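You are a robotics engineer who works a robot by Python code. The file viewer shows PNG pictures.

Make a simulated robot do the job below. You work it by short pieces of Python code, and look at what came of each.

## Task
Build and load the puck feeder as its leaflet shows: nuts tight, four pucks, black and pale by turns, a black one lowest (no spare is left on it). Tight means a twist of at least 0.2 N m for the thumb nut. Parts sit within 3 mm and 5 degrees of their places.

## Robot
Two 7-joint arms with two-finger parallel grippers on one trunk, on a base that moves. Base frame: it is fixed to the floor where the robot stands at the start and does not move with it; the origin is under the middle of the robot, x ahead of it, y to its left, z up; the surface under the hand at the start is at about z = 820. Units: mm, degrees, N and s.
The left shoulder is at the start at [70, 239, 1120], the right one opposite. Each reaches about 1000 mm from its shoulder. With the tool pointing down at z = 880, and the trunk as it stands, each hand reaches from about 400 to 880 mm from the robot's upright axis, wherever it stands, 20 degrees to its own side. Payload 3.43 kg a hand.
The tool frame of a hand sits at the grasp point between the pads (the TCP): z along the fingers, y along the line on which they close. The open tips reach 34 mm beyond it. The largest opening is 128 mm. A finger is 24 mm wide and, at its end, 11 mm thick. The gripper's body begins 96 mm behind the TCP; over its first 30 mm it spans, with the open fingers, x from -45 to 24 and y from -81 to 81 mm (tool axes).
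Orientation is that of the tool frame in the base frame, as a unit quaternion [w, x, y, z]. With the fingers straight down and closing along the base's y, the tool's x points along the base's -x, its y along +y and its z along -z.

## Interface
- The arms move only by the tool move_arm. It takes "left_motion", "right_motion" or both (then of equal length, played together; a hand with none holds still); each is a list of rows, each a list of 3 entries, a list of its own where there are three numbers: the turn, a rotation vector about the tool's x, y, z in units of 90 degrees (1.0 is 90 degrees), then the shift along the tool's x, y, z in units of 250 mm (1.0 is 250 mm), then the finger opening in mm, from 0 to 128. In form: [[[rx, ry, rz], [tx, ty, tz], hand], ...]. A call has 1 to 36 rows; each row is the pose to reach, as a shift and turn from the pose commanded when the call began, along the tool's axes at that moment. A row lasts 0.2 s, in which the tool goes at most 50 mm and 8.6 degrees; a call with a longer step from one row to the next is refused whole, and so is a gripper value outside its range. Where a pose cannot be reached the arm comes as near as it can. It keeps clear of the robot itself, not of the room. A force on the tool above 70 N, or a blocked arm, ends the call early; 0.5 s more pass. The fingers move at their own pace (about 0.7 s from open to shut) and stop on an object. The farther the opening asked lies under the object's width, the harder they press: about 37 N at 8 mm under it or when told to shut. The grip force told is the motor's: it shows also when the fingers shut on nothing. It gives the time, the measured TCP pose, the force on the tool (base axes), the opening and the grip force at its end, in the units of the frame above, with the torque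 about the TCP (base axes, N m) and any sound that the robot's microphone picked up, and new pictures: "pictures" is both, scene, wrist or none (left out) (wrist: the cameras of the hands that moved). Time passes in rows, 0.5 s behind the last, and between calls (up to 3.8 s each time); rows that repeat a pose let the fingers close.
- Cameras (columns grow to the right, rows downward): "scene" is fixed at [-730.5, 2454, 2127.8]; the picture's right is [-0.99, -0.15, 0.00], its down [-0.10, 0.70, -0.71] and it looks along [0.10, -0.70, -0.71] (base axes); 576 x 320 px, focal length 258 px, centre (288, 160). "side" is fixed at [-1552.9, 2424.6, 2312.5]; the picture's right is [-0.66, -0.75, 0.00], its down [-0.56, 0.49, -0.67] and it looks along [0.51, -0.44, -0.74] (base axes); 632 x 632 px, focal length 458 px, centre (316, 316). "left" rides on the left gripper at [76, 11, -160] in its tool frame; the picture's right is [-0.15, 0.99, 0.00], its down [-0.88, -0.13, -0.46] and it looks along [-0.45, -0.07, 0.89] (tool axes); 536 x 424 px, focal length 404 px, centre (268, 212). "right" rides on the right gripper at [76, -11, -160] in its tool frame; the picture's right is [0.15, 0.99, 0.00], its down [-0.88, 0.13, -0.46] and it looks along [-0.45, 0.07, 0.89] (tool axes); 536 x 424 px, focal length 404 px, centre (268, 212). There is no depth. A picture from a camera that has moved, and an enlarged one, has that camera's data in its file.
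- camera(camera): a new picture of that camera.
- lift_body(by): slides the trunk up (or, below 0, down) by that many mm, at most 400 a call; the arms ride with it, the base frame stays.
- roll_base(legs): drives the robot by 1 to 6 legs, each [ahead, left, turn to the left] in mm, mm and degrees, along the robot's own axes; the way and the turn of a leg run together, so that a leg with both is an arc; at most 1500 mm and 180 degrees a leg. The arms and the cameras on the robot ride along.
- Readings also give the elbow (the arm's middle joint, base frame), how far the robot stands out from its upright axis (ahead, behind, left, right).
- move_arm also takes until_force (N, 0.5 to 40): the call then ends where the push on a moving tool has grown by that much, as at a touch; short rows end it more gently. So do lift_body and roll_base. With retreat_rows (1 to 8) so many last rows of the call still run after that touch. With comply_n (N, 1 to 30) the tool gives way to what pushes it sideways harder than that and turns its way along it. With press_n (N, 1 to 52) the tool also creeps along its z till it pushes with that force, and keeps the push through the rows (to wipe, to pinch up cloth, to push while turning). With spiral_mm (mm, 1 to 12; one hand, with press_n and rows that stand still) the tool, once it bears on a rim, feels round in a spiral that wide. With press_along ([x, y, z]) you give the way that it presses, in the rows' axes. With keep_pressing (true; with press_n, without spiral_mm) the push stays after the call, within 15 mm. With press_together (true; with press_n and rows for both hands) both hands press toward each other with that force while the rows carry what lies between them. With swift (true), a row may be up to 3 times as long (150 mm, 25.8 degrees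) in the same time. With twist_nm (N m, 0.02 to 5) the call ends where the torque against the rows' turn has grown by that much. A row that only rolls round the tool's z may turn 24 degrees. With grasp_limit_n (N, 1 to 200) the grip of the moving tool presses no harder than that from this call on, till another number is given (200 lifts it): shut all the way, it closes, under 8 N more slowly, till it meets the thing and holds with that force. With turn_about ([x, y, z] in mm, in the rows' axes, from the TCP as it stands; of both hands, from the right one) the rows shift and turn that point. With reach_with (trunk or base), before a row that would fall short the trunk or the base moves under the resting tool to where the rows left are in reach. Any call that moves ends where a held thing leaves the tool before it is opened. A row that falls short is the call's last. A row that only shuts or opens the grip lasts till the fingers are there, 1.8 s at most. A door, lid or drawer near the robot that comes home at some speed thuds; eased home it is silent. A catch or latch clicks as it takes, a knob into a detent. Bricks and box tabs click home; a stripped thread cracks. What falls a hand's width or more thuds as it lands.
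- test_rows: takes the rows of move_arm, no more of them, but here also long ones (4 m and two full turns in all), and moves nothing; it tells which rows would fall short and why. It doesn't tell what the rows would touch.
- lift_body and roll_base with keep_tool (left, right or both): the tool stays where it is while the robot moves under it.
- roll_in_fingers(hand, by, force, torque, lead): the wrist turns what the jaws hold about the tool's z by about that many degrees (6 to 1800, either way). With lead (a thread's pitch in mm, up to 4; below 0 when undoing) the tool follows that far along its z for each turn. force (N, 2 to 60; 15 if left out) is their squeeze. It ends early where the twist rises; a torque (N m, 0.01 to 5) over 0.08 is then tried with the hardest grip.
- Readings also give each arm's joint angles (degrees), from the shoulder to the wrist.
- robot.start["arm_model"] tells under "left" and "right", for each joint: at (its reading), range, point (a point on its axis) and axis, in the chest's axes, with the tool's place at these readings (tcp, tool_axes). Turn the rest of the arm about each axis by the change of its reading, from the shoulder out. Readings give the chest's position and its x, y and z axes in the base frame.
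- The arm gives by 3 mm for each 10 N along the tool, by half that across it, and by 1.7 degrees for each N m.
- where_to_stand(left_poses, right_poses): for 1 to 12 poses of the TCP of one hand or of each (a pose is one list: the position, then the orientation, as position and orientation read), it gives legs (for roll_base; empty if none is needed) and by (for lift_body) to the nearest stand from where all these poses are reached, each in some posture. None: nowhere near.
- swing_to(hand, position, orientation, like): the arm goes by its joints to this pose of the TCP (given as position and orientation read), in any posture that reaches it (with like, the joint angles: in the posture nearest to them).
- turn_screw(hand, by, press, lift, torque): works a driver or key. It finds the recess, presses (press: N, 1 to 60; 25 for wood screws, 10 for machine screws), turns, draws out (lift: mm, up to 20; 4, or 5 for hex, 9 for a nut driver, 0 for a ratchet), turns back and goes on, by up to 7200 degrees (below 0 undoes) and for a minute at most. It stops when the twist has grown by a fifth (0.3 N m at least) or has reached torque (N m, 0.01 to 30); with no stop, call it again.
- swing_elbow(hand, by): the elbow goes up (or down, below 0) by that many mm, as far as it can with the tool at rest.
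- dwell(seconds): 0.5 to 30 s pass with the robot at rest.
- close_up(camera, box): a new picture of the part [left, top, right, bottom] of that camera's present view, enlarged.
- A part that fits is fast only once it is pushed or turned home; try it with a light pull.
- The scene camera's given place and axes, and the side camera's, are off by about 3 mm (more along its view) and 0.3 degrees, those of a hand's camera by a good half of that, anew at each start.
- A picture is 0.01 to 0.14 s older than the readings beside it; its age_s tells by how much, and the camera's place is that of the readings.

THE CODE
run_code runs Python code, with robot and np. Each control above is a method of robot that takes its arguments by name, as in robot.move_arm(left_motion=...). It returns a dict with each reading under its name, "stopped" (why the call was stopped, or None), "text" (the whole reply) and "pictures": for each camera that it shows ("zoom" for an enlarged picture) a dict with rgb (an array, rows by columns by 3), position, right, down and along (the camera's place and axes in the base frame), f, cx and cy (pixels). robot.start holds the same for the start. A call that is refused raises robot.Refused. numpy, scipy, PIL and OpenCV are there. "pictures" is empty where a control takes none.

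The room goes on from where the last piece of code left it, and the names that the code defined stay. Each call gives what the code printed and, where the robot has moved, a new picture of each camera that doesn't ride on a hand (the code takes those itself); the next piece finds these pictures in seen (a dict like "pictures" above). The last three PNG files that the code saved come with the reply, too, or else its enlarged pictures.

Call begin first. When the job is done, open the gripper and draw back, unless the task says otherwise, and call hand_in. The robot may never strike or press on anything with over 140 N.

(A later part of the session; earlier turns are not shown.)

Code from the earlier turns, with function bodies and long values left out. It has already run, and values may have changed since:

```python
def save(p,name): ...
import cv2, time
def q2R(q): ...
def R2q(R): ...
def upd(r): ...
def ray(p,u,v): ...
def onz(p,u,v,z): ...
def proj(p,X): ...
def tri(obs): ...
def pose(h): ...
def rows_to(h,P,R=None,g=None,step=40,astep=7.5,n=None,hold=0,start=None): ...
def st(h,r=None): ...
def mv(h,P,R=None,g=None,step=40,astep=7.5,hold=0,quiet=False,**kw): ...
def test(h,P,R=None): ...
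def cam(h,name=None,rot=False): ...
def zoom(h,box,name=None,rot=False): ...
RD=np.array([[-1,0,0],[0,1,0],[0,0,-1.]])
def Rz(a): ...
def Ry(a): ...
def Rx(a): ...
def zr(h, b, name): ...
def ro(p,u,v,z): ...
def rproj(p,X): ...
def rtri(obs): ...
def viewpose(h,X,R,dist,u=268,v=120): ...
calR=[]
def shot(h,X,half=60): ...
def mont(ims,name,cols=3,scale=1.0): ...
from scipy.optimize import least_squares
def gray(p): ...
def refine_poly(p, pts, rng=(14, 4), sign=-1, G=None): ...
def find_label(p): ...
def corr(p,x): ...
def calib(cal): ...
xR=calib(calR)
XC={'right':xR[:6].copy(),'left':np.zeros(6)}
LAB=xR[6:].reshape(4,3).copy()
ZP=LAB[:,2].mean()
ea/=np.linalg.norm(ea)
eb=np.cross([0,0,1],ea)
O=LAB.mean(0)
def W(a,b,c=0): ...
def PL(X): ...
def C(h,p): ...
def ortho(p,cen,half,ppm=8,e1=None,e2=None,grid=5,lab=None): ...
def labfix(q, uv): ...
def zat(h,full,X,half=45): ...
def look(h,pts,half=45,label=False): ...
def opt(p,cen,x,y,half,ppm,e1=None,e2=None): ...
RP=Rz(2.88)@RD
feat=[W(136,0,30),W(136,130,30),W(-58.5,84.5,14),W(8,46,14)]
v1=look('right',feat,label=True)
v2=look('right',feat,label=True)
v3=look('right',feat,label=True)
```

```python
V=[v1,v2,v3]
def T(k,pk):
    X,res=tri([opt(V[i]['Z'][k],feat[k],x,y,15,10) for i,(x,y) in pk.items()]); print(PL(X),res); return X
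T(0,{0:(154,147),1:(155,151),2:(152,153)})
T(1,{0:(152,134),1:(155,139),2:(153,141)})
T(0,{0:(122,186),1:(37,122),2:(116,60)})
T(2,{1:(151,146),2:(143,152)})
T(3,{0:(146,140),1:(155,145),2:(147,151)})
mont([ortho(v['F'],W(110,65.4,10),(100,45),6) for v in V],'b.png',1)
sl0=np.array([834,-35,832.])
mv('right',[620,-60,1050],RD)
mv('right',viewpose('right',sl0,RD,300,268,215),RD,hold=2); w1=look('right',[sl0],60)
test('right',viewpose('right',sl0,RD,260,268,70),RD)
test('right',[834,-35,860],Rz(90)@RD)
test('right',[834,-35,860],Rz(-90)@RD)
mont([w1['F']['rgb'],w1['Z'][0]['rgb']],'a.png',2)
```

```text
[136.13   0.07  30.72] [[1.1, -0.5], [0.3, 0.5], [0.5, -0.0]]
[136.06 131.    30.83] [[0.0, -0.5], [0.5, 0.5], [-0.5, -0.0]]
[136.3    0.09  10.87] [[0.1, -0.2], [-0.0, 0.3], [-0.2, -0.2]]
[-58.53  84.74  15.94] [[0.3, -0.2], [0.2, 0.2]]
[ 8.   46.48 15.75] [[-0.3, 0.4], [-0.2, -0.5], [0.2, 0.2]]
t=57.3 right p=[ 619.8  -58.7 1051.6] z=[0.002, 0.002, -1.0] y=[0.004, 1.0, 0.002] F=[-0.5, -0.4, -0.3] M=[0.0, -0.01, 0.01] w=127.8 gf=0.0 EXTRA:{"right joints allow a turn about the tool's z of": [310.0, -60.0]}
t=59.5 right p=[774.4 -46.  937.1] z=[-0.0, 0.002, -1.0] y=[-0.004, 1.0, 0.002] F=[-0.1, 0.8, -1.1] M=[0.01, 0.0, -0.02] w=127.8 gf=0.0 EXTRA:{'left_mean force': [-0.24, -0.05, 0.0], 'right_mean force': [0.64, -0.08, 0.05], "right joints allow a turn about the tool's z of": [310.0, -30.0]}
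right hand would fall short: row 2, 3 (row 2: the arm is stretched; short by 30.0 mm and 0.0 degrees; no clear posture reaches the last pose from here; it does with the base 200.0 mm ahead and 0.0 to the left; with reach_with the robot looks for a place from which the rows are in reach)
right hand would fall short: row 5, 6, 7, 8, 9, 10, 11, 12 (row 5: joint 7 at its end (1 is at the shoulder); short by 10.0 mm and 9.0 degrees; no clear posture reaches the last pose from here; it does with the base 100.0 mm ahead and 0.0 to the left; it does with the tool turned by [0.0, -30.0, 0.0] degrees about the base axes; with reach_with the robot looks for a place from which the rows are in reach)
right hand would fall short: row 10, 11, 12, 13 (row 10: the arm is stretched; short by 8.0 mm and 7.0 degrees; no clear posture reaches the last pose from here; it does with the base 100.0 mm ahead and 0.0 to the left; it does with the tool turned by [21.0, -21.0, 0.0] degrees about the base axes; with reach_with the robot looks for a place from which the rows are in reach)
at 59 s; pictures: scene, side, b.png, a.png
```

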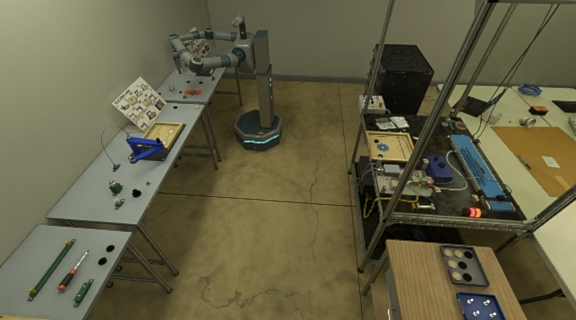

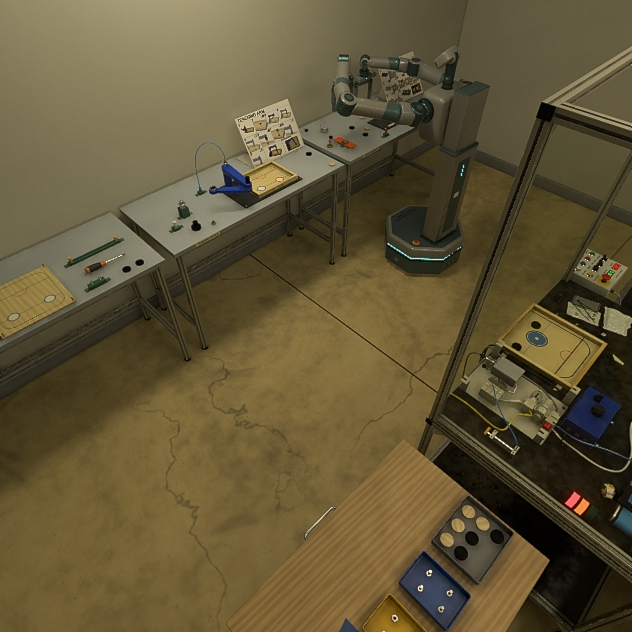

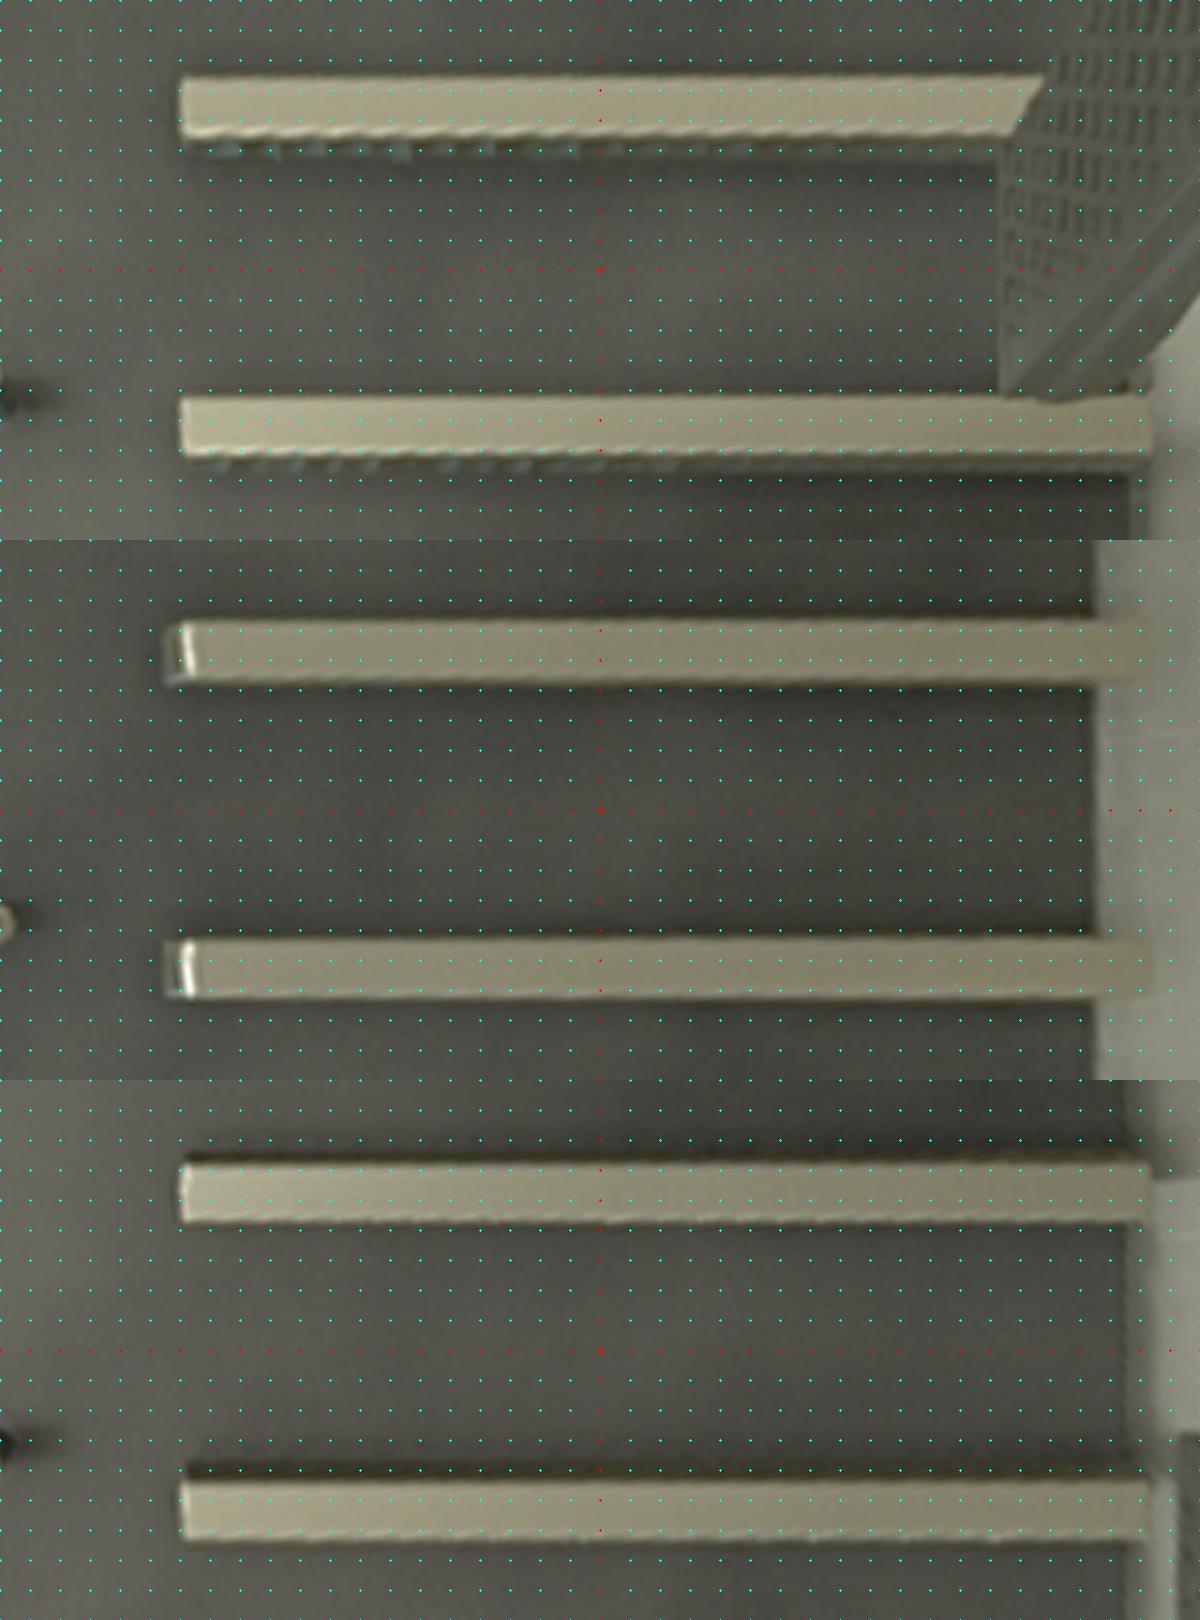

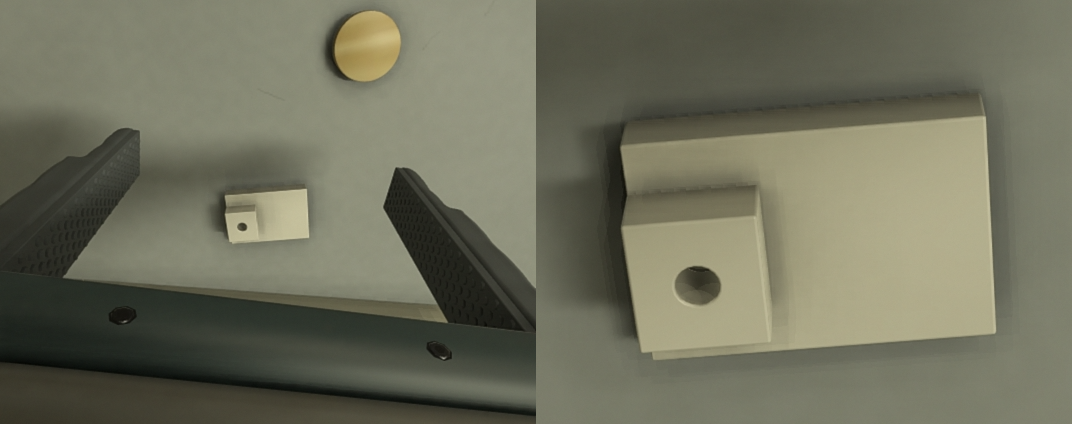

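```python
BC=65.55
STUD=[np.array([136.15,0.08]),np.array([136.1,131.0])]
DOW=[np.array([-58.53,84.74]),np.array([8.0,46.45])]
mv('right',[520,-70,1000],RD)
r=upd(robot.roll_base(legs=[[80,0,0]])); print(r['text'])
mv('right',viewpose('right',O,RP,320,268,80),RP,hold=2); k1=look('right',[],label=True); print(k1['fx'])
q=corr(k1['F'],-k1['fx']); print(onz(q,*proj(k1['F'],O),ZP)-O)
```

```text
t=61.4 right p=[ 516.7  -68.6 1000.1] z=[0.002, -0.002, -1.0] y=[-0.002, 1.0, -0.002] F=[-0.1, -0.4, 0.9] M=[-0.04, 0.03, -0.02] w=127.8 gf=0.0 EXTRA:{"right joints allow a turn about the tool's z of": [300.0, -80.0]}
time: 63.2
left_position: [600.3, 400.7, 1099.3]
left_orientation: [0.001, 0.0, 1.0, 0.0]
left_force: [-0.1, -0.5, 0.1]
left_moment: [-0.01, -0.02, -0.03]
left_width: 128.0
left_gripper_force: 0.1
left_joint angles: [115.6, 62.9, -90.6, 106.0, 107.6, -107.6, 45.8]
left_elbow: [351.6, 604.1, 1225.2]
right_position: [597.1, -68.0, 999.7]
right_orientation: [0.0, -0.002, 1.0, -0.001]
right_force: [0.1, 0.5, -0.8]
right_moment: [0.02, -0.05, -0.02]
right_width: 127.8
right_gripper_force: 0.2
right_joint angles: [100.7, 26.6, -86.1, 112.4, -78.0, 94.1, -93.7]
right_elbow: [539.2, -400.6, 1206.8]
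trunk travel left (down, up): [-610.0, 330.0]
robot x, y, heading: [81.6, -1.7, 0.0]
stands out: [576.0, 299.0, 681.0, 467.0]
chest position: [84.2, 1.8, 1128.8]
chest axes: [[1.0, -0.0002, -0.0034], [0.0002, 1.0, -0.0012], [0.0034, 0.0012, 1.0]]
t=64.5 right p=[510.5 -64.  990.1] z=[0.002, 0.006, -1.0] y=[-0.046, 0.999, 0.006] F=[0.3, -0.8, -1.0] M=[-0.01, -0.01, 0.01] w=127.8 gf=0.0 EXTRA:{'left_mean force': [0.5, 0.06, -0.19], 'right_mean force': [-1.26, 0.09, 0.15], "right joints allow a turn about the tool's z of": [300.0, -90.0]}
[ 0.02  0.18  0.3  -0.1   0.01  0.02]
[-0.79 -0.25  0.  ]
at 64 s; pictures: scene, side, 118_zoom.png
```

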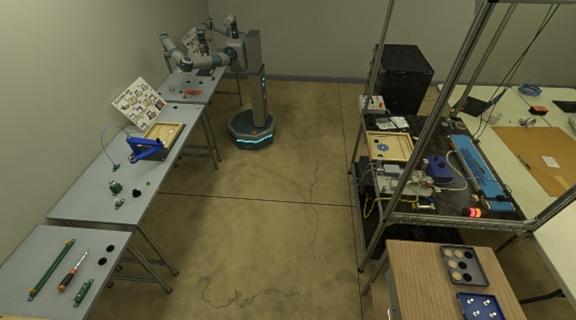

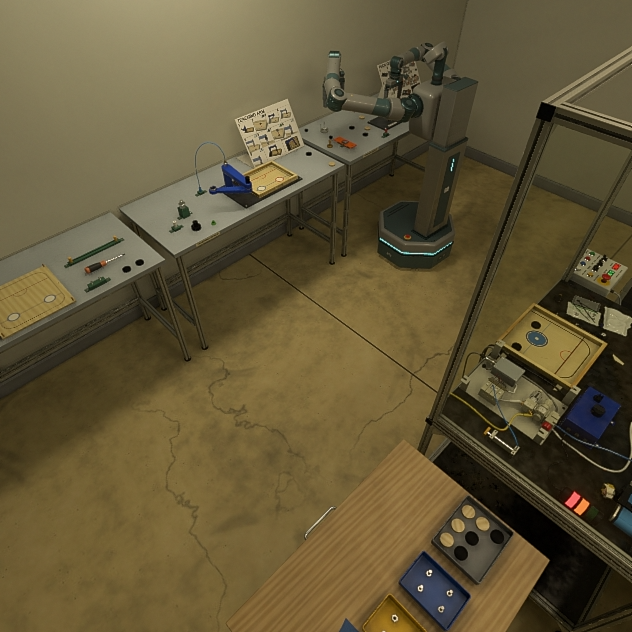

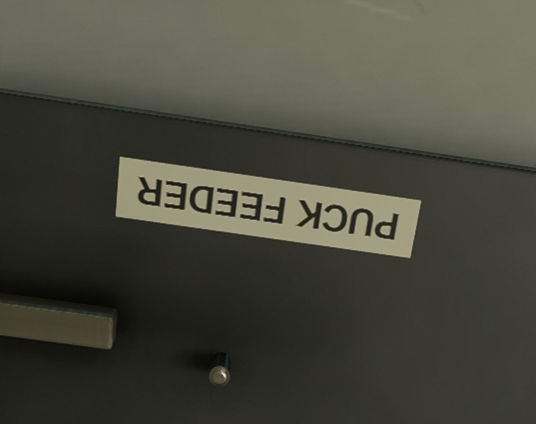

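```python
mv('right',W(20,110,70),RP,g=0,hold=3)
tipimg=C('right',cam('right','c.png'))
r=mv('right',W(20,110,25),RP,step=3,until_force=3)
r=upd(robot.dwell(seconds=1)); st('right',r); print('tip z',pose('right')[0][2]-34)
mv('right',W(20,110,150),RP,g=128)
cy0=np.array([505,-405,850.])
cv=[]
for yaw,u,v in [(0,268,100),(-100,268,170),(50,268,170)]:
    R=Rz(yaw)@RD; P=viewpose('right',cy0,R,300,u,v); 
    mv('right',P,R,hold=2); cv.append(look('right',[cy0],120))
mont([c['Z'][0]['rgb'] for c in cv],'a.png',3)
```

```text
t=65.9 right p=[598.  -80.4 903.9] z=[0.0, -0.002, -1.0] y=[-0.048, 0.999, -0.002] F=[-0.6, -0.2, -0.7] M=[-0.04, 0.02, 0.0] w=0.0 gf=26.9 EXTRA:{'left_mean force': [0.05, -0.16, -0.15], 'right_mean force': [0.92, -0.08, -0.39], "right joints allow a turn about the tool's z of": [270.0, -70.0]}
t=69.6 right p=[598.5 -83.5 866.4] z=[-0.002, -0.0, -1.0] y=[-0.058, 0.998, 0.0] F=[0.5, -0.3, 0.4] M=[0.01, 0.0, 0.02] w=0.0 gf=26.9 STOP:stopped in row 16 (right hand): the force on the tool changed by as much as was asked; the commanded pose now lies on the row's line, as far along as the tool got EXTRA:{"right joints allow a turn about the tool's z of": [270.0, -70.0], 'stopped in row 16 (right hand)': "the force on the tool changed by as much as was asked; the commanded pose now lies on the row's line, as far along as the tool got"}
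t=70.6 right p=[598.5 -83.4 866.6] z=[-0.002, -0.0, -1.0] y=[-0.058, 0.998, 0.0] F=[0.8, -0.1, 0.2] M=[0.0, -0.03, 0.01] w=0.0 gf=27.0 EXTRA:{'left_mean force': [0.04, -0.02, 0.19], 'right_mean force': [0.02, 0.05, -0.02]}
tip z 832.6
t=71.7 right p=[595.4 -80.9 983.2] z=[-0.0, 0.002, -1.0] y=[-0.048, 0.999, 0.002] F=[-0.7, 0.5, -0.4] M=[0.01, 0.0, 0.0] w=128.0 gf=0.1 EXTRA:{"right joints allow a turn about the tool's z of": [300.0, -70.0]}
t=74.2 right p=[ 520.7 -402.7  985.6] z=[0.0, -0.004, -1.0] y=[-0.002, 1.0, -0.004] F=[-0.2, 0.7, 0.2] M=[-0.05, 0.01, -0.02] w=128.0 gf=0.1 EXTRA:{'left_mean force': [0.13, 0.12, 0.13], 'right_mean force': [-0.17, -1.31, 0.02], "right joints allow a turn about the tool's z of": [300.0, -40.0]}
t=77.7 right p=[ 505.8 -375.5  968.6] z=[0.002, 0.001, -1.0] y=[0.984, -0.176, 0.001] F=[0.4, 0.5, 0.2] M=[-0.03, 0.02, 0.03] w=128.0 gf=0.0 EXTRA:{'left_mean force': [-0.04, 0.17, -0.13], 'right_mean force': [0.07, -0.05, -0.12], "right joints allow a turn about the tool's z of": [190.0, -150.0]}
t=83.0 right p=[ 488.9 -429.2  970.3] z=[-0.001, 0.002, -1.0] y=[-0.665, 0.747, 0.002] F=[0.5, -0.1, -0.3] M=[0.0, -0.01, 0.03] w=128.0 gf=0.1 EXTRA:{'right hand out of reach, approached as far as the arm can': 'row 21 (row 21: joint 7 at its end (1 is at the shoulder); short by 3.0 mm and 8.0 degrees)', "right joints allow a turn about the tool's z of": [340.0, 0.0]}
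at 83 s; pictures: scene, side, c.png, a.png
```

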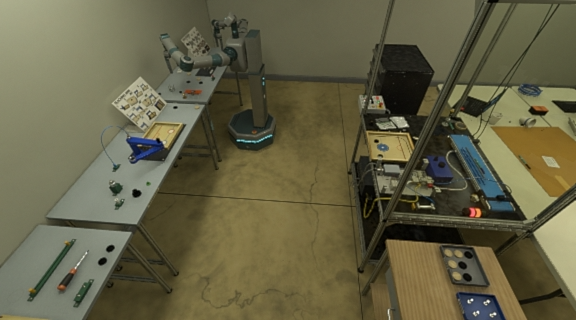

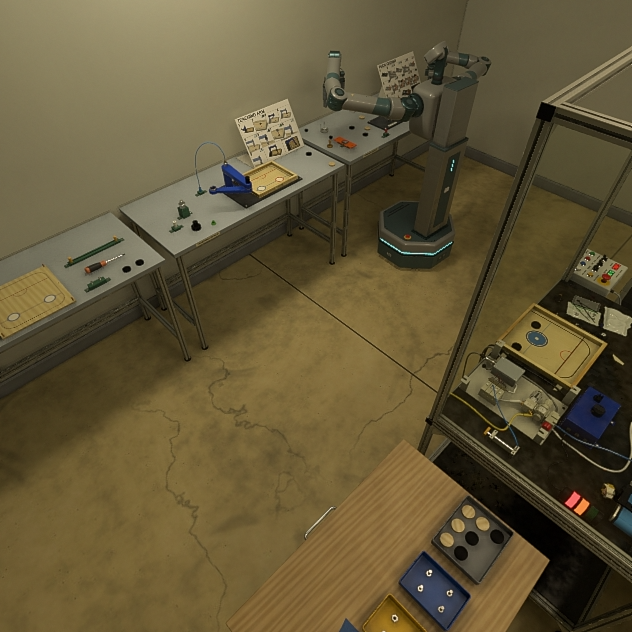

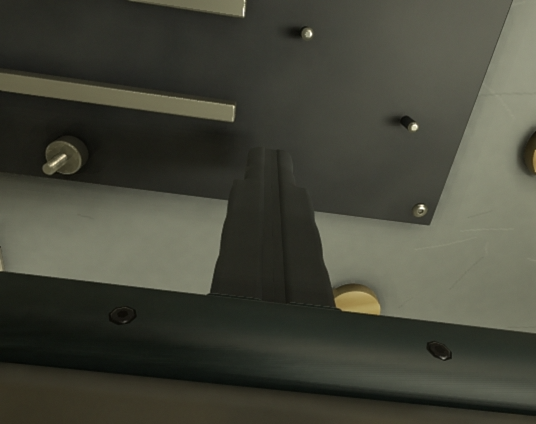

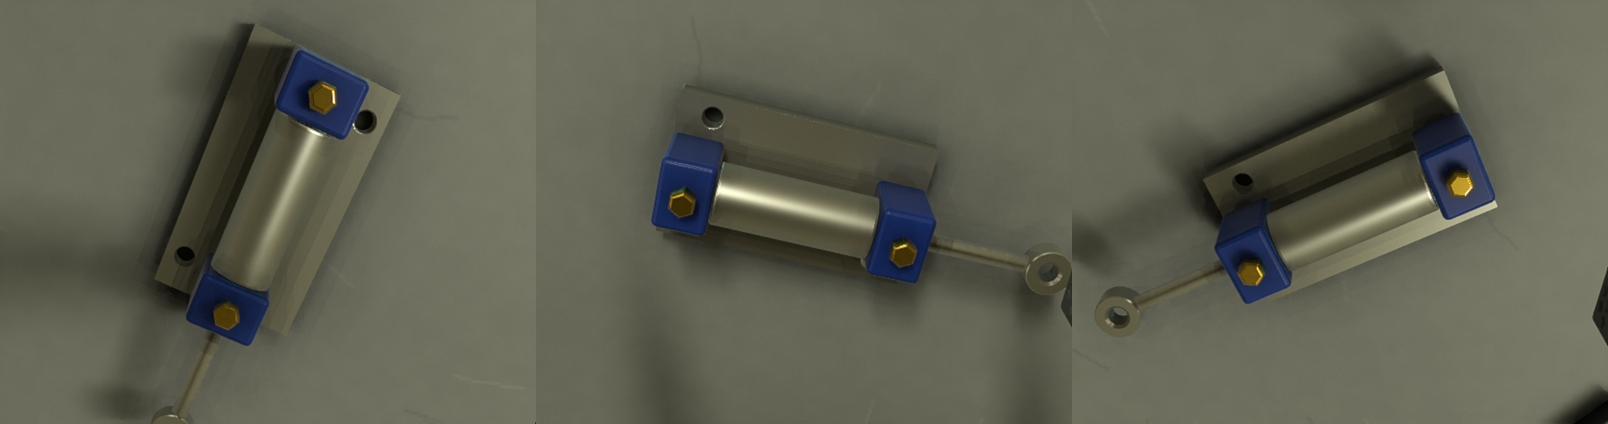

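```python
Zc=[c['Z'][0] for c in cv]
hx1,r1=tri([(Zc[0],322,97),(Zc[1],145,204),(Zc[2],389,186)]); print(hx1,r1)
hx2,r1=tri([(Zc[0],226,316),(Zc[1],367,255),(Zc[2],178,274)]); print(hx2,r1)
h1,r1=tri([(Zc[0],366,121),(Zc[1],176,117)]); print(h1,r1)
h2,r1=tri([(Zc[0],185,255),(Zc[2],171,182)]); print(h2,r1)
ey,r1=tri([(Zc[1],511,273),(Zc[2],47,315)]); print(ey,r1)
ce1=(hx2-hx1)*[1,1,0]; ce1/=np.linalg.norm(ce1); ce2=np.cross([0,0,1],ce1); cyaw=np.degrees(np.arctan2(ce1[1],ce1[0])); print(cyaw)
cc=(hx1+hx2)/2
Rc=Rz(cyaw)@RD
mv('right',viewpose('right',cc+ce1*25,Rc,260,268,130),Rc,hold=2); cv.append(look('right',[cc+ce1*20,ey,h1,h2],130)); 
cv.append(look('right',[ey,h1,h2],45))
mont([ortho(cv[3]['Z'][0],[*(cc+ce1*20)[:2],z],(75,32),8,ce1,ce2) for z in (h1[2],ey[2])],'a.png',1)
mont([ortho(cv[4]['Z'][k],X,12,12,ce1,ce2) for k,X in enumerate([ey,h1,h2])],'b.png',3)
```

```text
[ 467.07 -393.77  869.31] [[1.4, 2.1], [-1.8, 0.2], [-1.1, -1.2]]
[ 536.17 -413.66  868.93] [[0.6, 1.6], [-1.3, -0.1], [-0.5, -0.8]]
[ 474.91 -376.44  831.5 ] [[-0.8, 1.0], [-1.1, -0.5]]
[ 526.81 -431.13  834.73] [[-0.1, 0.5], [0.4, -0.3]]
[ 586.37 -427.8   855.57] [[-1.0, -0.4], [-0.9, 0.5]]
-16.059765533000675
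t=85.2 right p=[ 535.4 -413.   958.5] z=[-0.004, 0.003, -1.0] y=[0.277, 0.961, 0.001] F=[0.9, 0.9, 0.0] M=[0.0, -0.05, 0.0] w=128.0 gf=0.1 EXTRA:{'left_mean force': [0.07, 0.28, 0.07], 'right_mean force': [0.4, -0.14, -0.3], "right joints allow a turn about the tool's z of": [280.0, -50.0]}
at 85 s; pictures: scene, side, a.png, b.png
```

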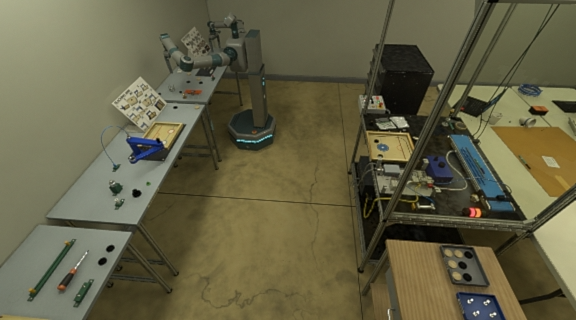

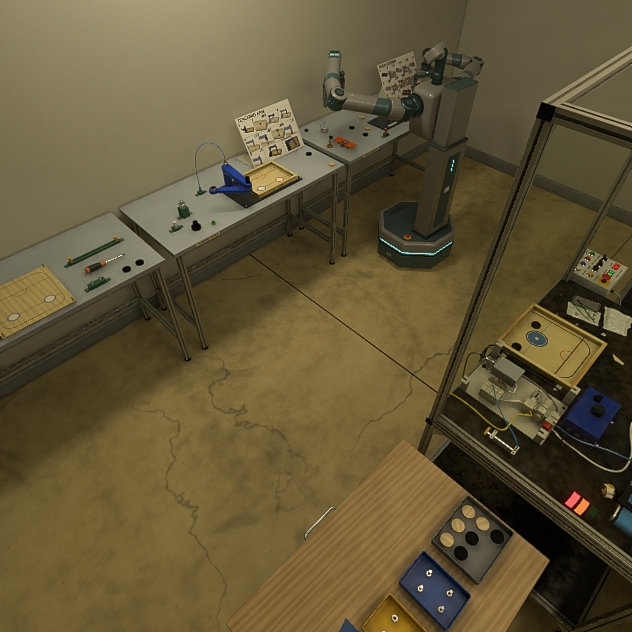

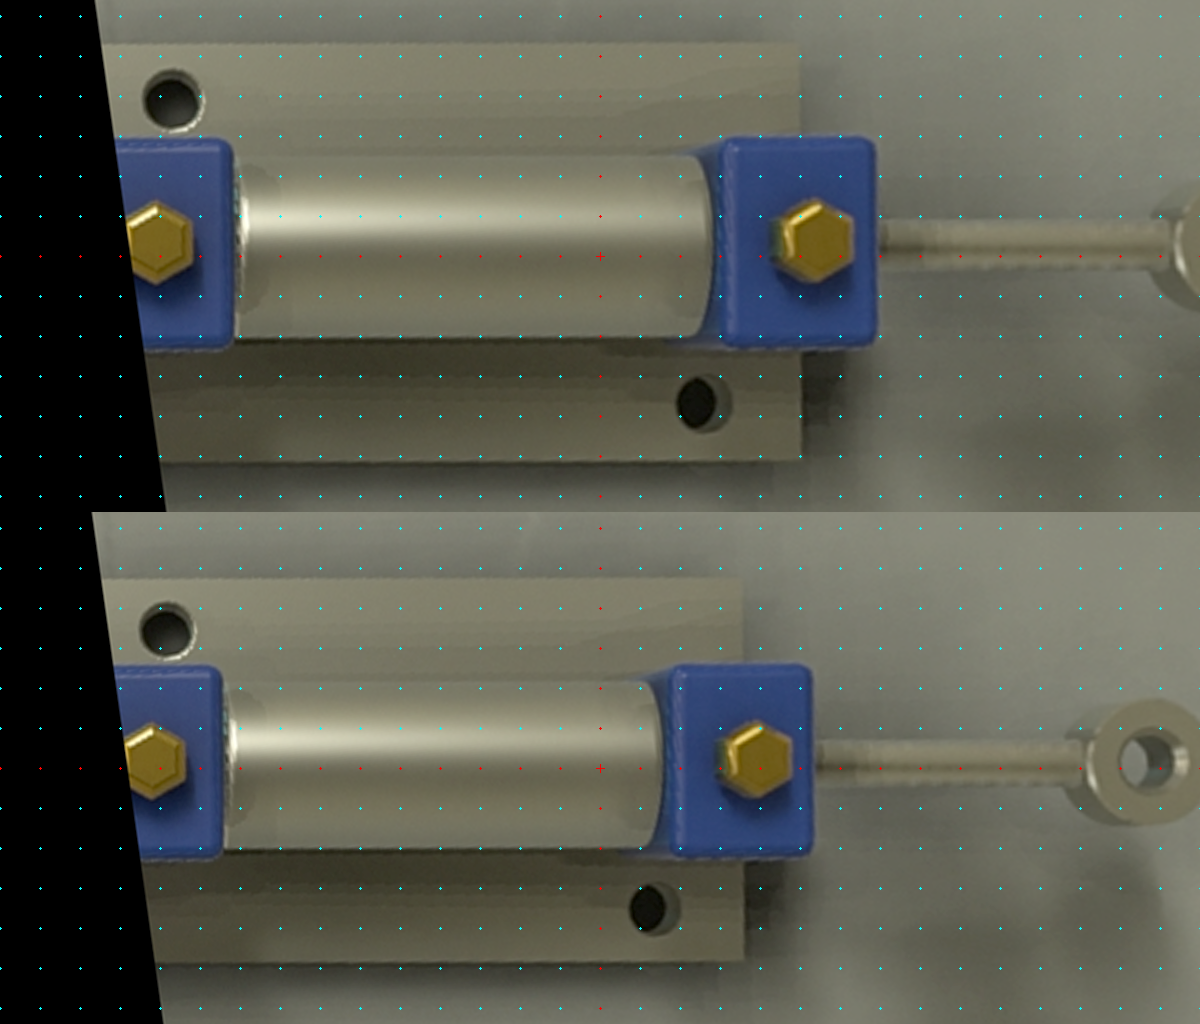

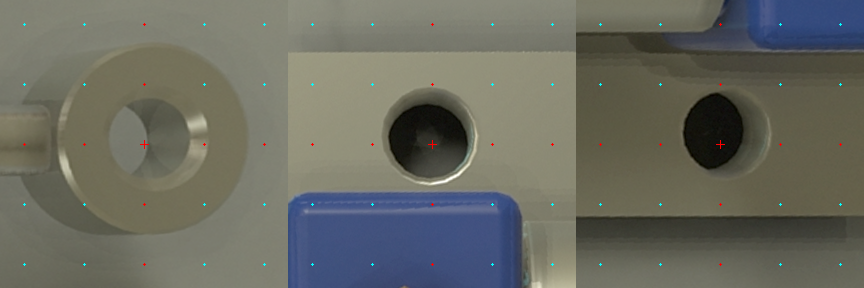

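```python
p3=cv[3]['Z'][0]; cen=lambda z:[*(cc+ce1*20)[:2],z]
o3=lambda x,y,z: opt(p3,cen(z),x,y,(75,32),8,ce1,ce2)
obs={'hx1':[(0,Zc[0],322,97),(1,Zc[1],145,204),(2,Zc[2],389,186),(3,*o3(153,762-512,ey[2]))],
'hx2':[(0,Zc[0],226,316),(1,Zc[1],367,255),(2,Zc[2],178,274),(3,*o3(759,759-512,ey[2]))],
'h1':[(0,Zc[0],366,121),(1,Zc[1],176,117),(3,*opt(cv[4]['Z'][1],h1,430-288,136,12,12,ce1,ce2))],
'h2':[(0,Zc[0],185,255),(2,Zc[2],171,182),(3,*opt(cv[4]['Z'][2],h2,727-576,133,12,12,ce1,ce2))],
'ey':[(1,Zc[1],511,273),(2,Zc[2],47,315),(3,*opt(cv[4]['Z'][0],ey,155,138,12,12,ce1,ce2))]}
def model(x):
    c=np.array([x[0],x[1],0]); R=Rz(x[2]); zh,zx,ze,d,e,o=x[3:9]
    return {k:c+R@np.array(v) for k,v in dict(h1=[-33.27,19.15,zh],h2=[33.27,-19.15,zh],hx1=[o-d,0,zx],hx2=[o+d,0,zx],ey=[e,0,ze]).items()}
def f(x):
    M=model(x); r=[]
    for k,l in obs.items():
        for i,p,u,v in l:
            q=corr(p,x[9+6*i:15+6*i]); r+=list((proj(q,M[k])-[u,v])*((M[k]-q['position'])@q['along'])/q['f']/0.15)
    return np.r_[r,(x[9:].reshape(-1,6)/[.5,.5,.5,.1,.1,.1]).ravel()]
s=least_squares(f,np.r_[cc[:2],cyaw,831,869,855,36,88,0,np.zeros(24)]); print(s.x[:9],np.sqrt(np.diag(np.linalg.inv(s.jac.T@s.jac)))[:9],s.fun.std())
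CYL=s.x[:9].copy()
mv('right',[560,-150,1030],RD)
mv('right',viewpose('right',sl0,RD,260,268,90),RD,hold=2); w2=look('right',[sl0],70)
R=Rz(-80)@RD; mv('right',viewpose('right',sl0,R,260,268,130),R,hold=2); w3=look('right',[sl0],70)
mont([w['Z'][0]['rgb'] for w in (w1,w2,w3)],'a.png',3)
```

```text
[ 501.58 -403.59  -16.    830.41  867.52  854.1    36.15   88.95    0.19] [0.38 0.35 0.07 0.58 0.55 0.68 0.08 0.27 0.1 ] 0.7697295017213933
t=87.3 right p=[ 557.1 -148.9 1028.8] z=[0.004, -0.004, -1.0] y=[0.0, 1.0, -0.004] F=[0.5, -0.8, 0.1] M=[-0.03, 0.0, 0.0] w=128.0 gf=0.0 EXTRA:{"right joints allow a turn about the tool's z of": [290.0, -80.0]}
t=89.8 right p=[866.2 -31.9 929.5] z=[0.002, -0.002, -1.0] y=[0.0, 1.0, -0.002] F=[0.1, -1.2, -1.5] M=[-0.01, 0.01, -0.01] w=128.0 gf=0.0 EXTRA:{'left_mean force': [-0.25, 0.08, -0.05], 'right_mean force': [1.48, -0.24, -0.2], "right joints allow a turn about the tool's z of": [310.0, -30.0]}
t=92.5 right p=[834.9 -39.5 921.1] z=[0.002, -0.001, -1.0] y=[0.985, 0.172, 0.001] F=[0.7, -0.2, 0.2] M=[-0.01, 0.0, 0.0] w=128.0 gf=0.1 EXTRA:{'left_mean force': [-0.07, 0.6, -0.14], 'right_mean force': [-0.57, 0.18, 0.32], "right joints allow a turn about the tool's z of": [220.0, -110.0]}
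at 93 s; pictures: scene, side, a.png
```

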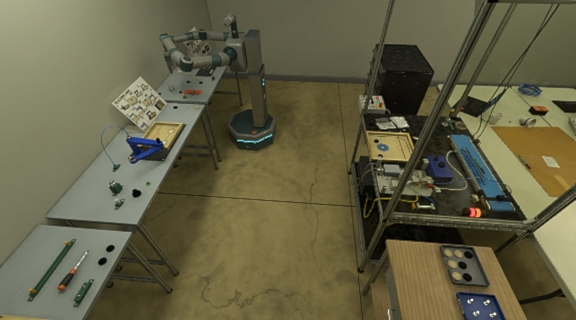

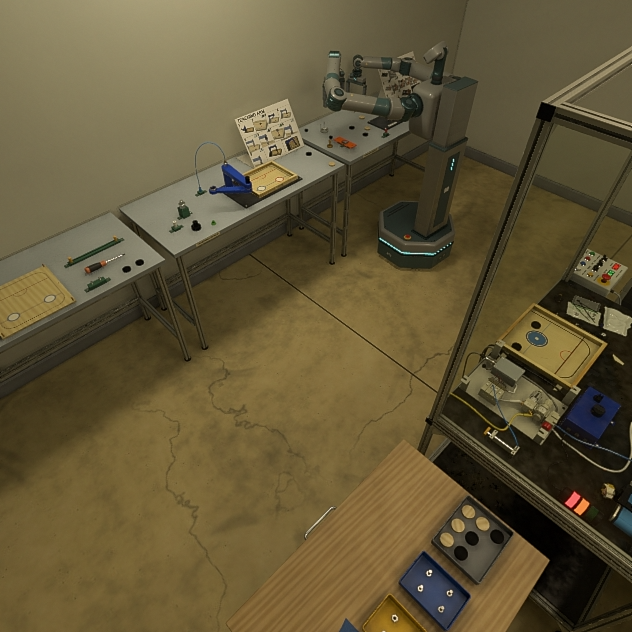

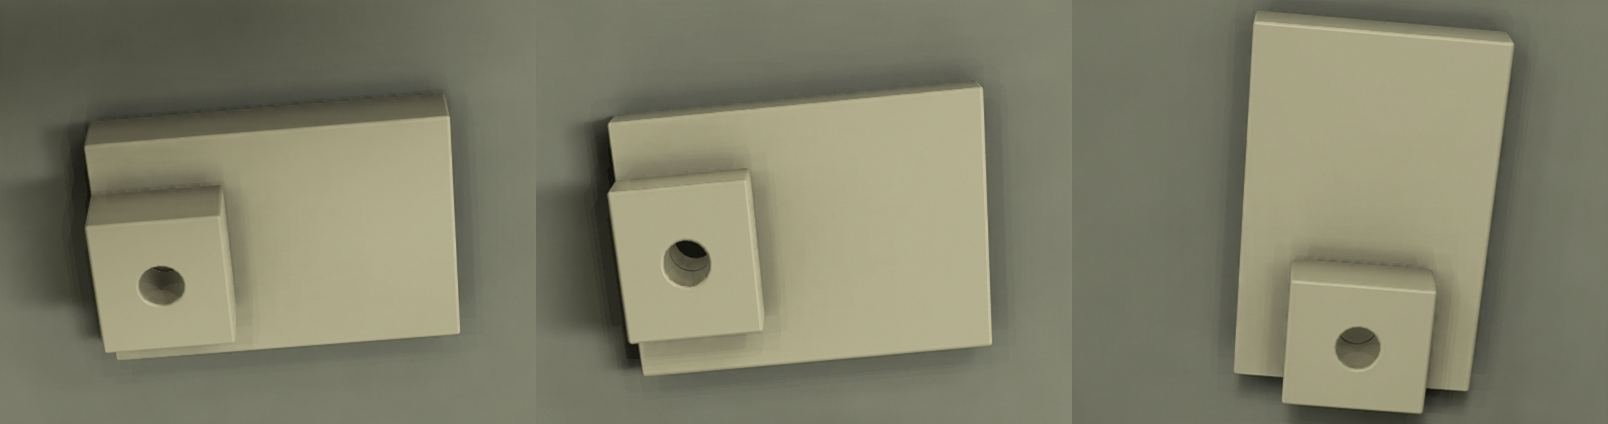

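```python
Zs=[w['Z'][0] for w in (w1,w2,w3)]
def t3(Z,pk,pr=True):
    X,r=tri([(Z[i],x-536*i,y) for i,(x,y) in pk.items()])
    if pr: print(X,r)
    return X
sh=t3(Zs,{0:(162,286),1:(687,263),2:(1357,348)})
sA=t3(Zs,{0:(85,145),1:(608,123),2:(1234,373)})
sB=t3(Zs,{0:(450,116),1:(983,87),2:(1254,23)})
sC=t3(Zs,{0:(460,334),1:(992,345),2:(1513,43)})
sD=t3(Zs,{0:(117,359),1:(644,375),2:(1469,391)})
lA=t3(Zs,{0:(86,226),1:(608,193),2:(1282,403)})
lB=t3(Zs,{0:(223,217),1:(750,180),2:(1290,281)})
lC=t3(Zs,{0:(236,342),1:(764,330),2:(1436,291)})
lD=t3(Zs,{0:(106,352),1:(630,343),2:(1423,413)})
se=(sB-sA+sC-sD)/2; print(np.linalg.norm(se),np.linalg.norm(sD-sA),np.linalg.norm(lB-lA),np.linalg.norm(lD-lA)); se[2]=0; se/=np.linalg.norm(se); syaw=np.degrees(np.arctan2(se[1],se[0])); print(syaw)
print('wall',onz(w1['F'],300,292,822), 'eye a',np.mean(DOW,0)[0]+CYL[7])
```

```text
[842.19 -51.7  846.78] [[-5.2, -0.0], [4.7, 3.0], [-2.4, -1.2]]
[824.78 -67.06 834.44] [[-5.4, 0.4], [4.4, 2.8], [-2.4, -1.6]]
[811.19  -9.19 834.76] [[-6.7, 0.7], [4.3, 2.4], [-2.7, -3.2]]
[851.16   0.24 834.64] [[-5.6, -0.4], [4.8, 2.5], [-2.1, -1.4]]
[864.89 -57.69 834.18] [[-4.9, -0.0], [4.1, 3.9], [-3.2, -1.8]]
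[833.32 -64.98 846.36] [[-5.5, 0.5], [4.5, 2.6], [-2.3, -1.7]]
[828.13 -43.6  847.57] [[-5.8, 1.2], [3.6, 2.2], [-2.6, -3.0]]
[851.17 -38.42 846.52] [[-5.3, 0.1], [4.1, 3.5], [-3.1, -2.1]]
[856.39 -59.52 846.1 ] [[-5.4, 0.1], [4.7, 3.6], [-3.0, -1.7]]
59.49300532638251 41.19377262799404 22.035414765883953 23.70926402148143
103.27158615297597
wall [913.19   6.3  822.  ] eye a 63.68015184480079
at 93 s; pictures: none, as the robot has not moved
```

```python
zs=zoom('side',[0,230,270,420],'a.png')
zs2=zoom('side',[270,0,480,210],'b.png')
print(zs['rgb'].shape)
```

```text
(632, 632, 3)
at 93 s; pictures: a.png, b.png
```

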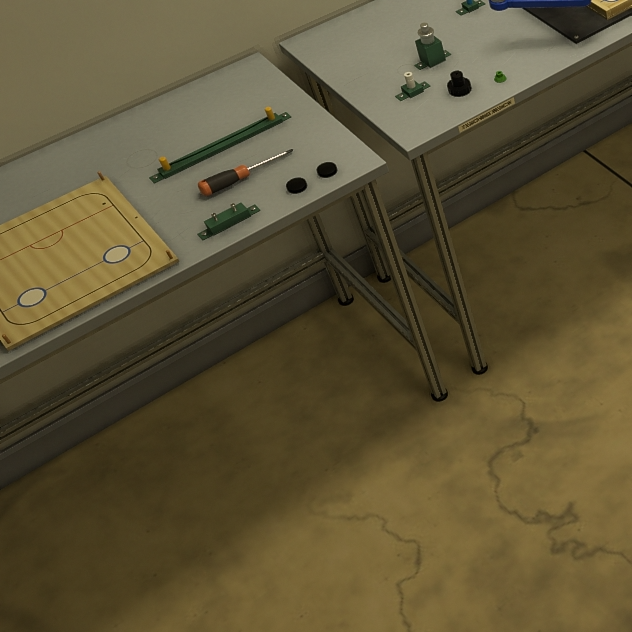

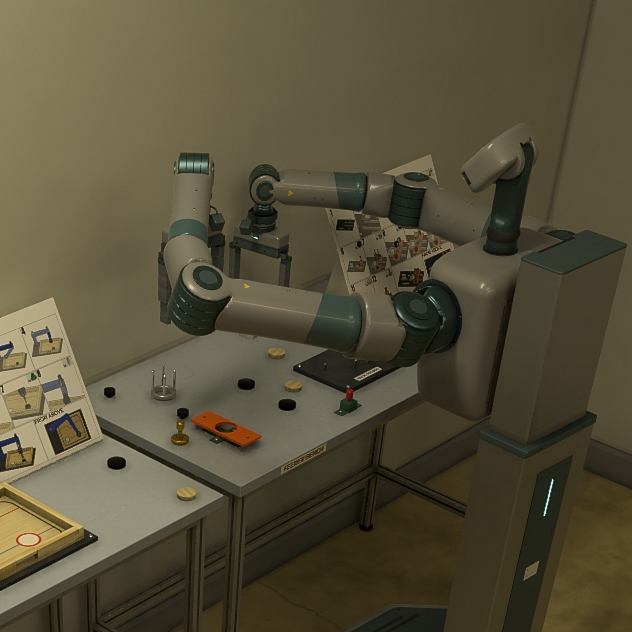

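```python
print(onz(zs,0,490,0),onz(zs,330,297,0),onz(zs,600,145,0),onz(zs2,270,578,0),onz(zs,256,53,822))
Rg=Rz(syaw-180)@RD
lug=(lA+lB+lC+lD)/4; print(lug)
mv('right',[lug[0],lug[1],895],Rg,g=44,hold=3)
k=look('right',[lug],80)
mont([k['Z'][0]['rgb'],ortho(k['Z'][0],[lug[0],lug[1],846],25,8,-se,np.cross([0,0,1],-se))],'a.png',2)
```

```text
[ 742.26 2871.97    0.  ] [ 797.78 1949.85    0.  ] [833.93 956.43   0.  ] [ 895.89 -238.57    0.  ] [ 789.45 1890.28  822.  ]
[842.26 -51.63 846.64]
t=93.4 right p=[840.3 -51.6 895.5] z=[-0.006, 0.002, -1.0] y=[0.973, 0.229, -0.005] F=[-0.3, -0.2, 0.4] M=[0.01, 0.0, -0.01] w=44.2 gf=0.0 EXTRA:{'left_mean force': [-0.21, -0.06, 0.13], 'right_mean force': [0.3, -0.29, -0.54], "right joints allow a turn about the tool's z of": [230.0, -110.0]}
at 94 s; pictures: scene, side, a.png
```

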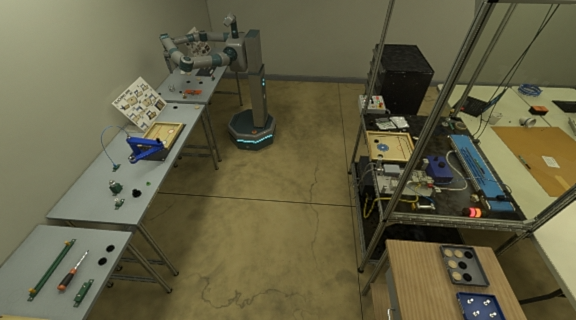

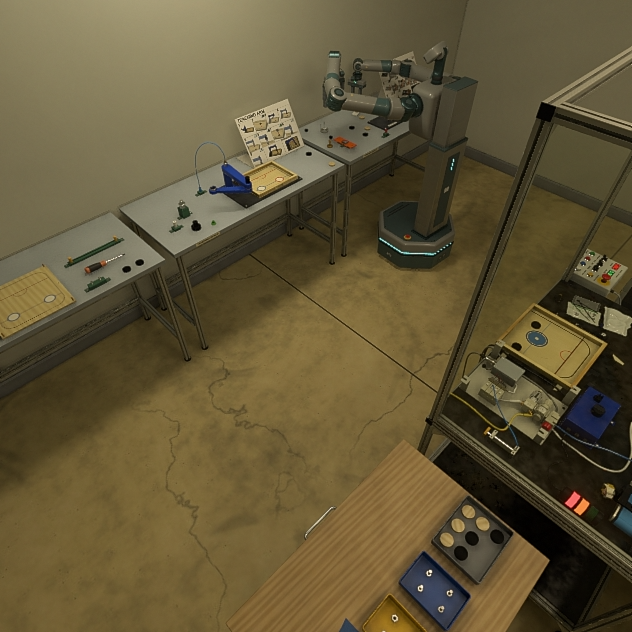

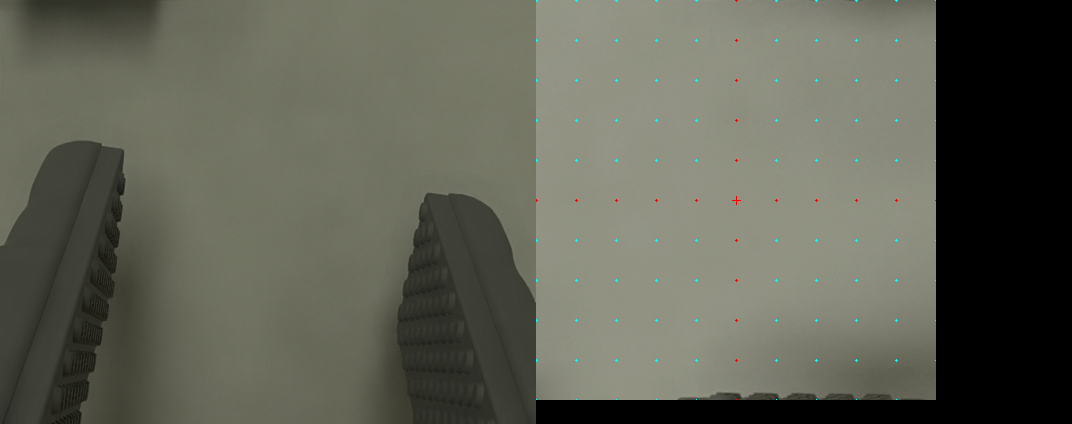

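```python
k2=cam('right')
mont([k['F']['rgb'],k2['rgb'],w3['F']['rgb']],'a.png',3)
print(k['F']['position'],proj(k['F'],lug),w3['F']['position'],proj(w3['F'],lug))
zoom('side',[330,90,400,160],'b.png')
```

```text
[ 815.95   20.22 1060.37] [267.84 161.78] [ 811.41   33.53 1086.19] [273.94 166.63]
at 94 s; pictures: a.png, b.png
```

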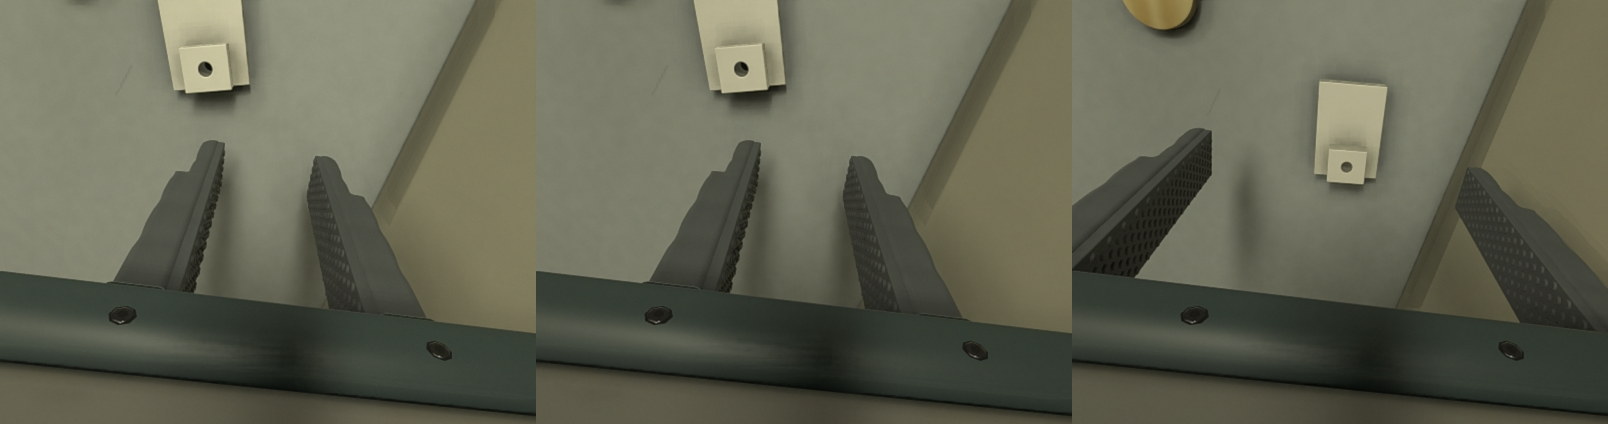

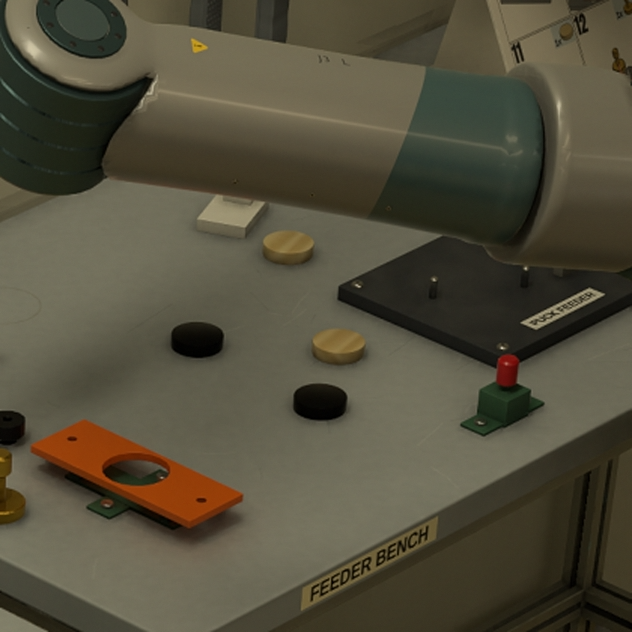

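```python
print(onz(k['F'],205,68,846))
n0=onz(k['F'],205,68,846)
mv('right',[830,-45,925],Rg,step=15,quiet=True)
mv('right',viewpose('right',n0+se*15-[0,0,10],Rg,270,268,110),Rg,g=70,hold=3,step=20)
k=look('right',[n0+se*15-[0,0,10]],80)
mont([k['F']['rgb'],k['Z'][0]['rgb']],'a.png',2)
```

```text
[794.78 -16.92 846.  ]
t=95.9 right p=[797.4 -18.  939.3] z=[-0.002, 0.001, -1.0] y=[0.973, 0.229, -0.001] F=[0.2, 0.1, -0.2] M=[-0.03, -0.01, -0.01] w=70.3 gf=0.1 EXTRA:{'left_mean force': [0.1, -0.19, 0.44], 'right_mean force': [-0.4, 0.25, -0.13], "right joints allow a turn about the tool's z of": [220.0, -120.0]}
at 96 s; pictures: scene, side, a.png
```

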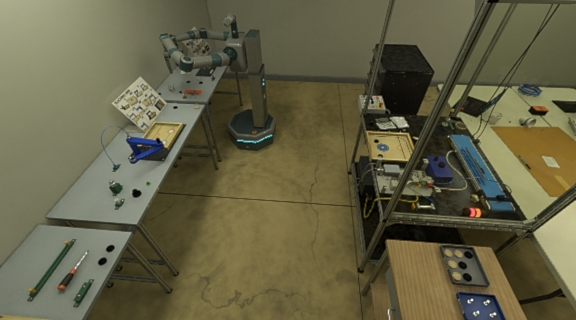

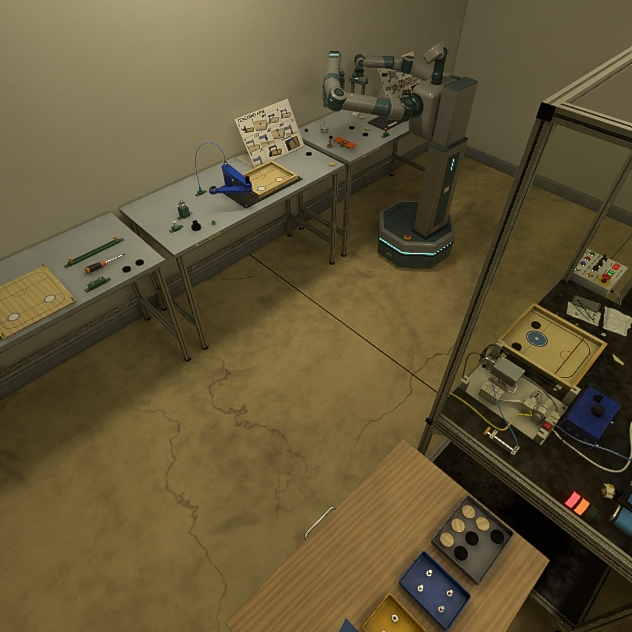

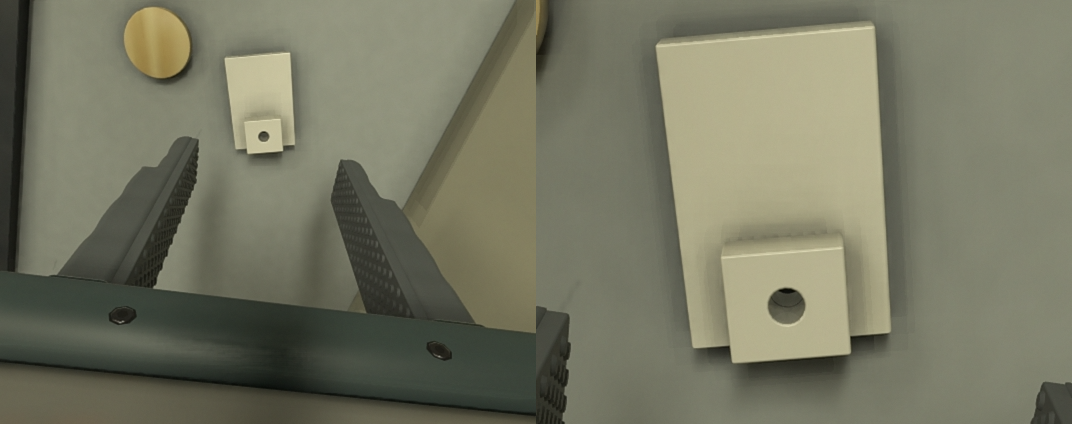

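```python
Z=k['Z'][0]
pts=[onz(Z,x-536,y,833.5) for x,y in [(692,349),(656,45),(875,26),(891,333)]]
pts=np.array(pts); print(pts, np.linalg.norm(pts[1]-pts[0]),np.linalg.norm(pts[2]-pts[1]))
se=pts[1]-pts[0]+pts[2]-pts[3]; se/=np.linalg.norm(se); syaw=np.degrees(np.arctan2(se[1],se[0])); 
lug=onz(Z,786.5-536,306,845.5); print(syaw,lug)
Rg=Rz(syaw-180)@RD
mv('right',[lug[0],lug[1],895],Rg,g=44,hold=3,step=10)
k=look('right',[lug],80)
mont([k['F']['rgb'],ortho(k['Z'][0],[lug[0],lug[1],845.5],25,8,-se,np.cross([0,0,1],-se))],'a.png',2)
```

```text
[[780.16 -37.94 833.5 ]
 [754.25  16.24 833.5 ]
 [791.64  34.29 833.5 ]
 [817.68 -19.71 833.5 ]] 60.04512306993451 41.51216147296477
115.65182384632872 [794.18 -18.83 845.5 ]
t=97.6 right p=[793.1 -18.7 895. ] z=[-0.001, -0.002, -1.0] y=[0.902, 0.432, -0.002] F=[0.1, 0.7, 0.8] M=[-0.03, 0.02, 0.0] w=43.9 gf=0.0 EXTRA:{'left_mean force': [0.2, -0.05, 0.02], 'right_mean force': [-0.17, 0.21, -0.15], "right joints allow a turn about the tool's z of": [230.0, -110.0]}
at 98 s; pictures: scene, side, a.png
```

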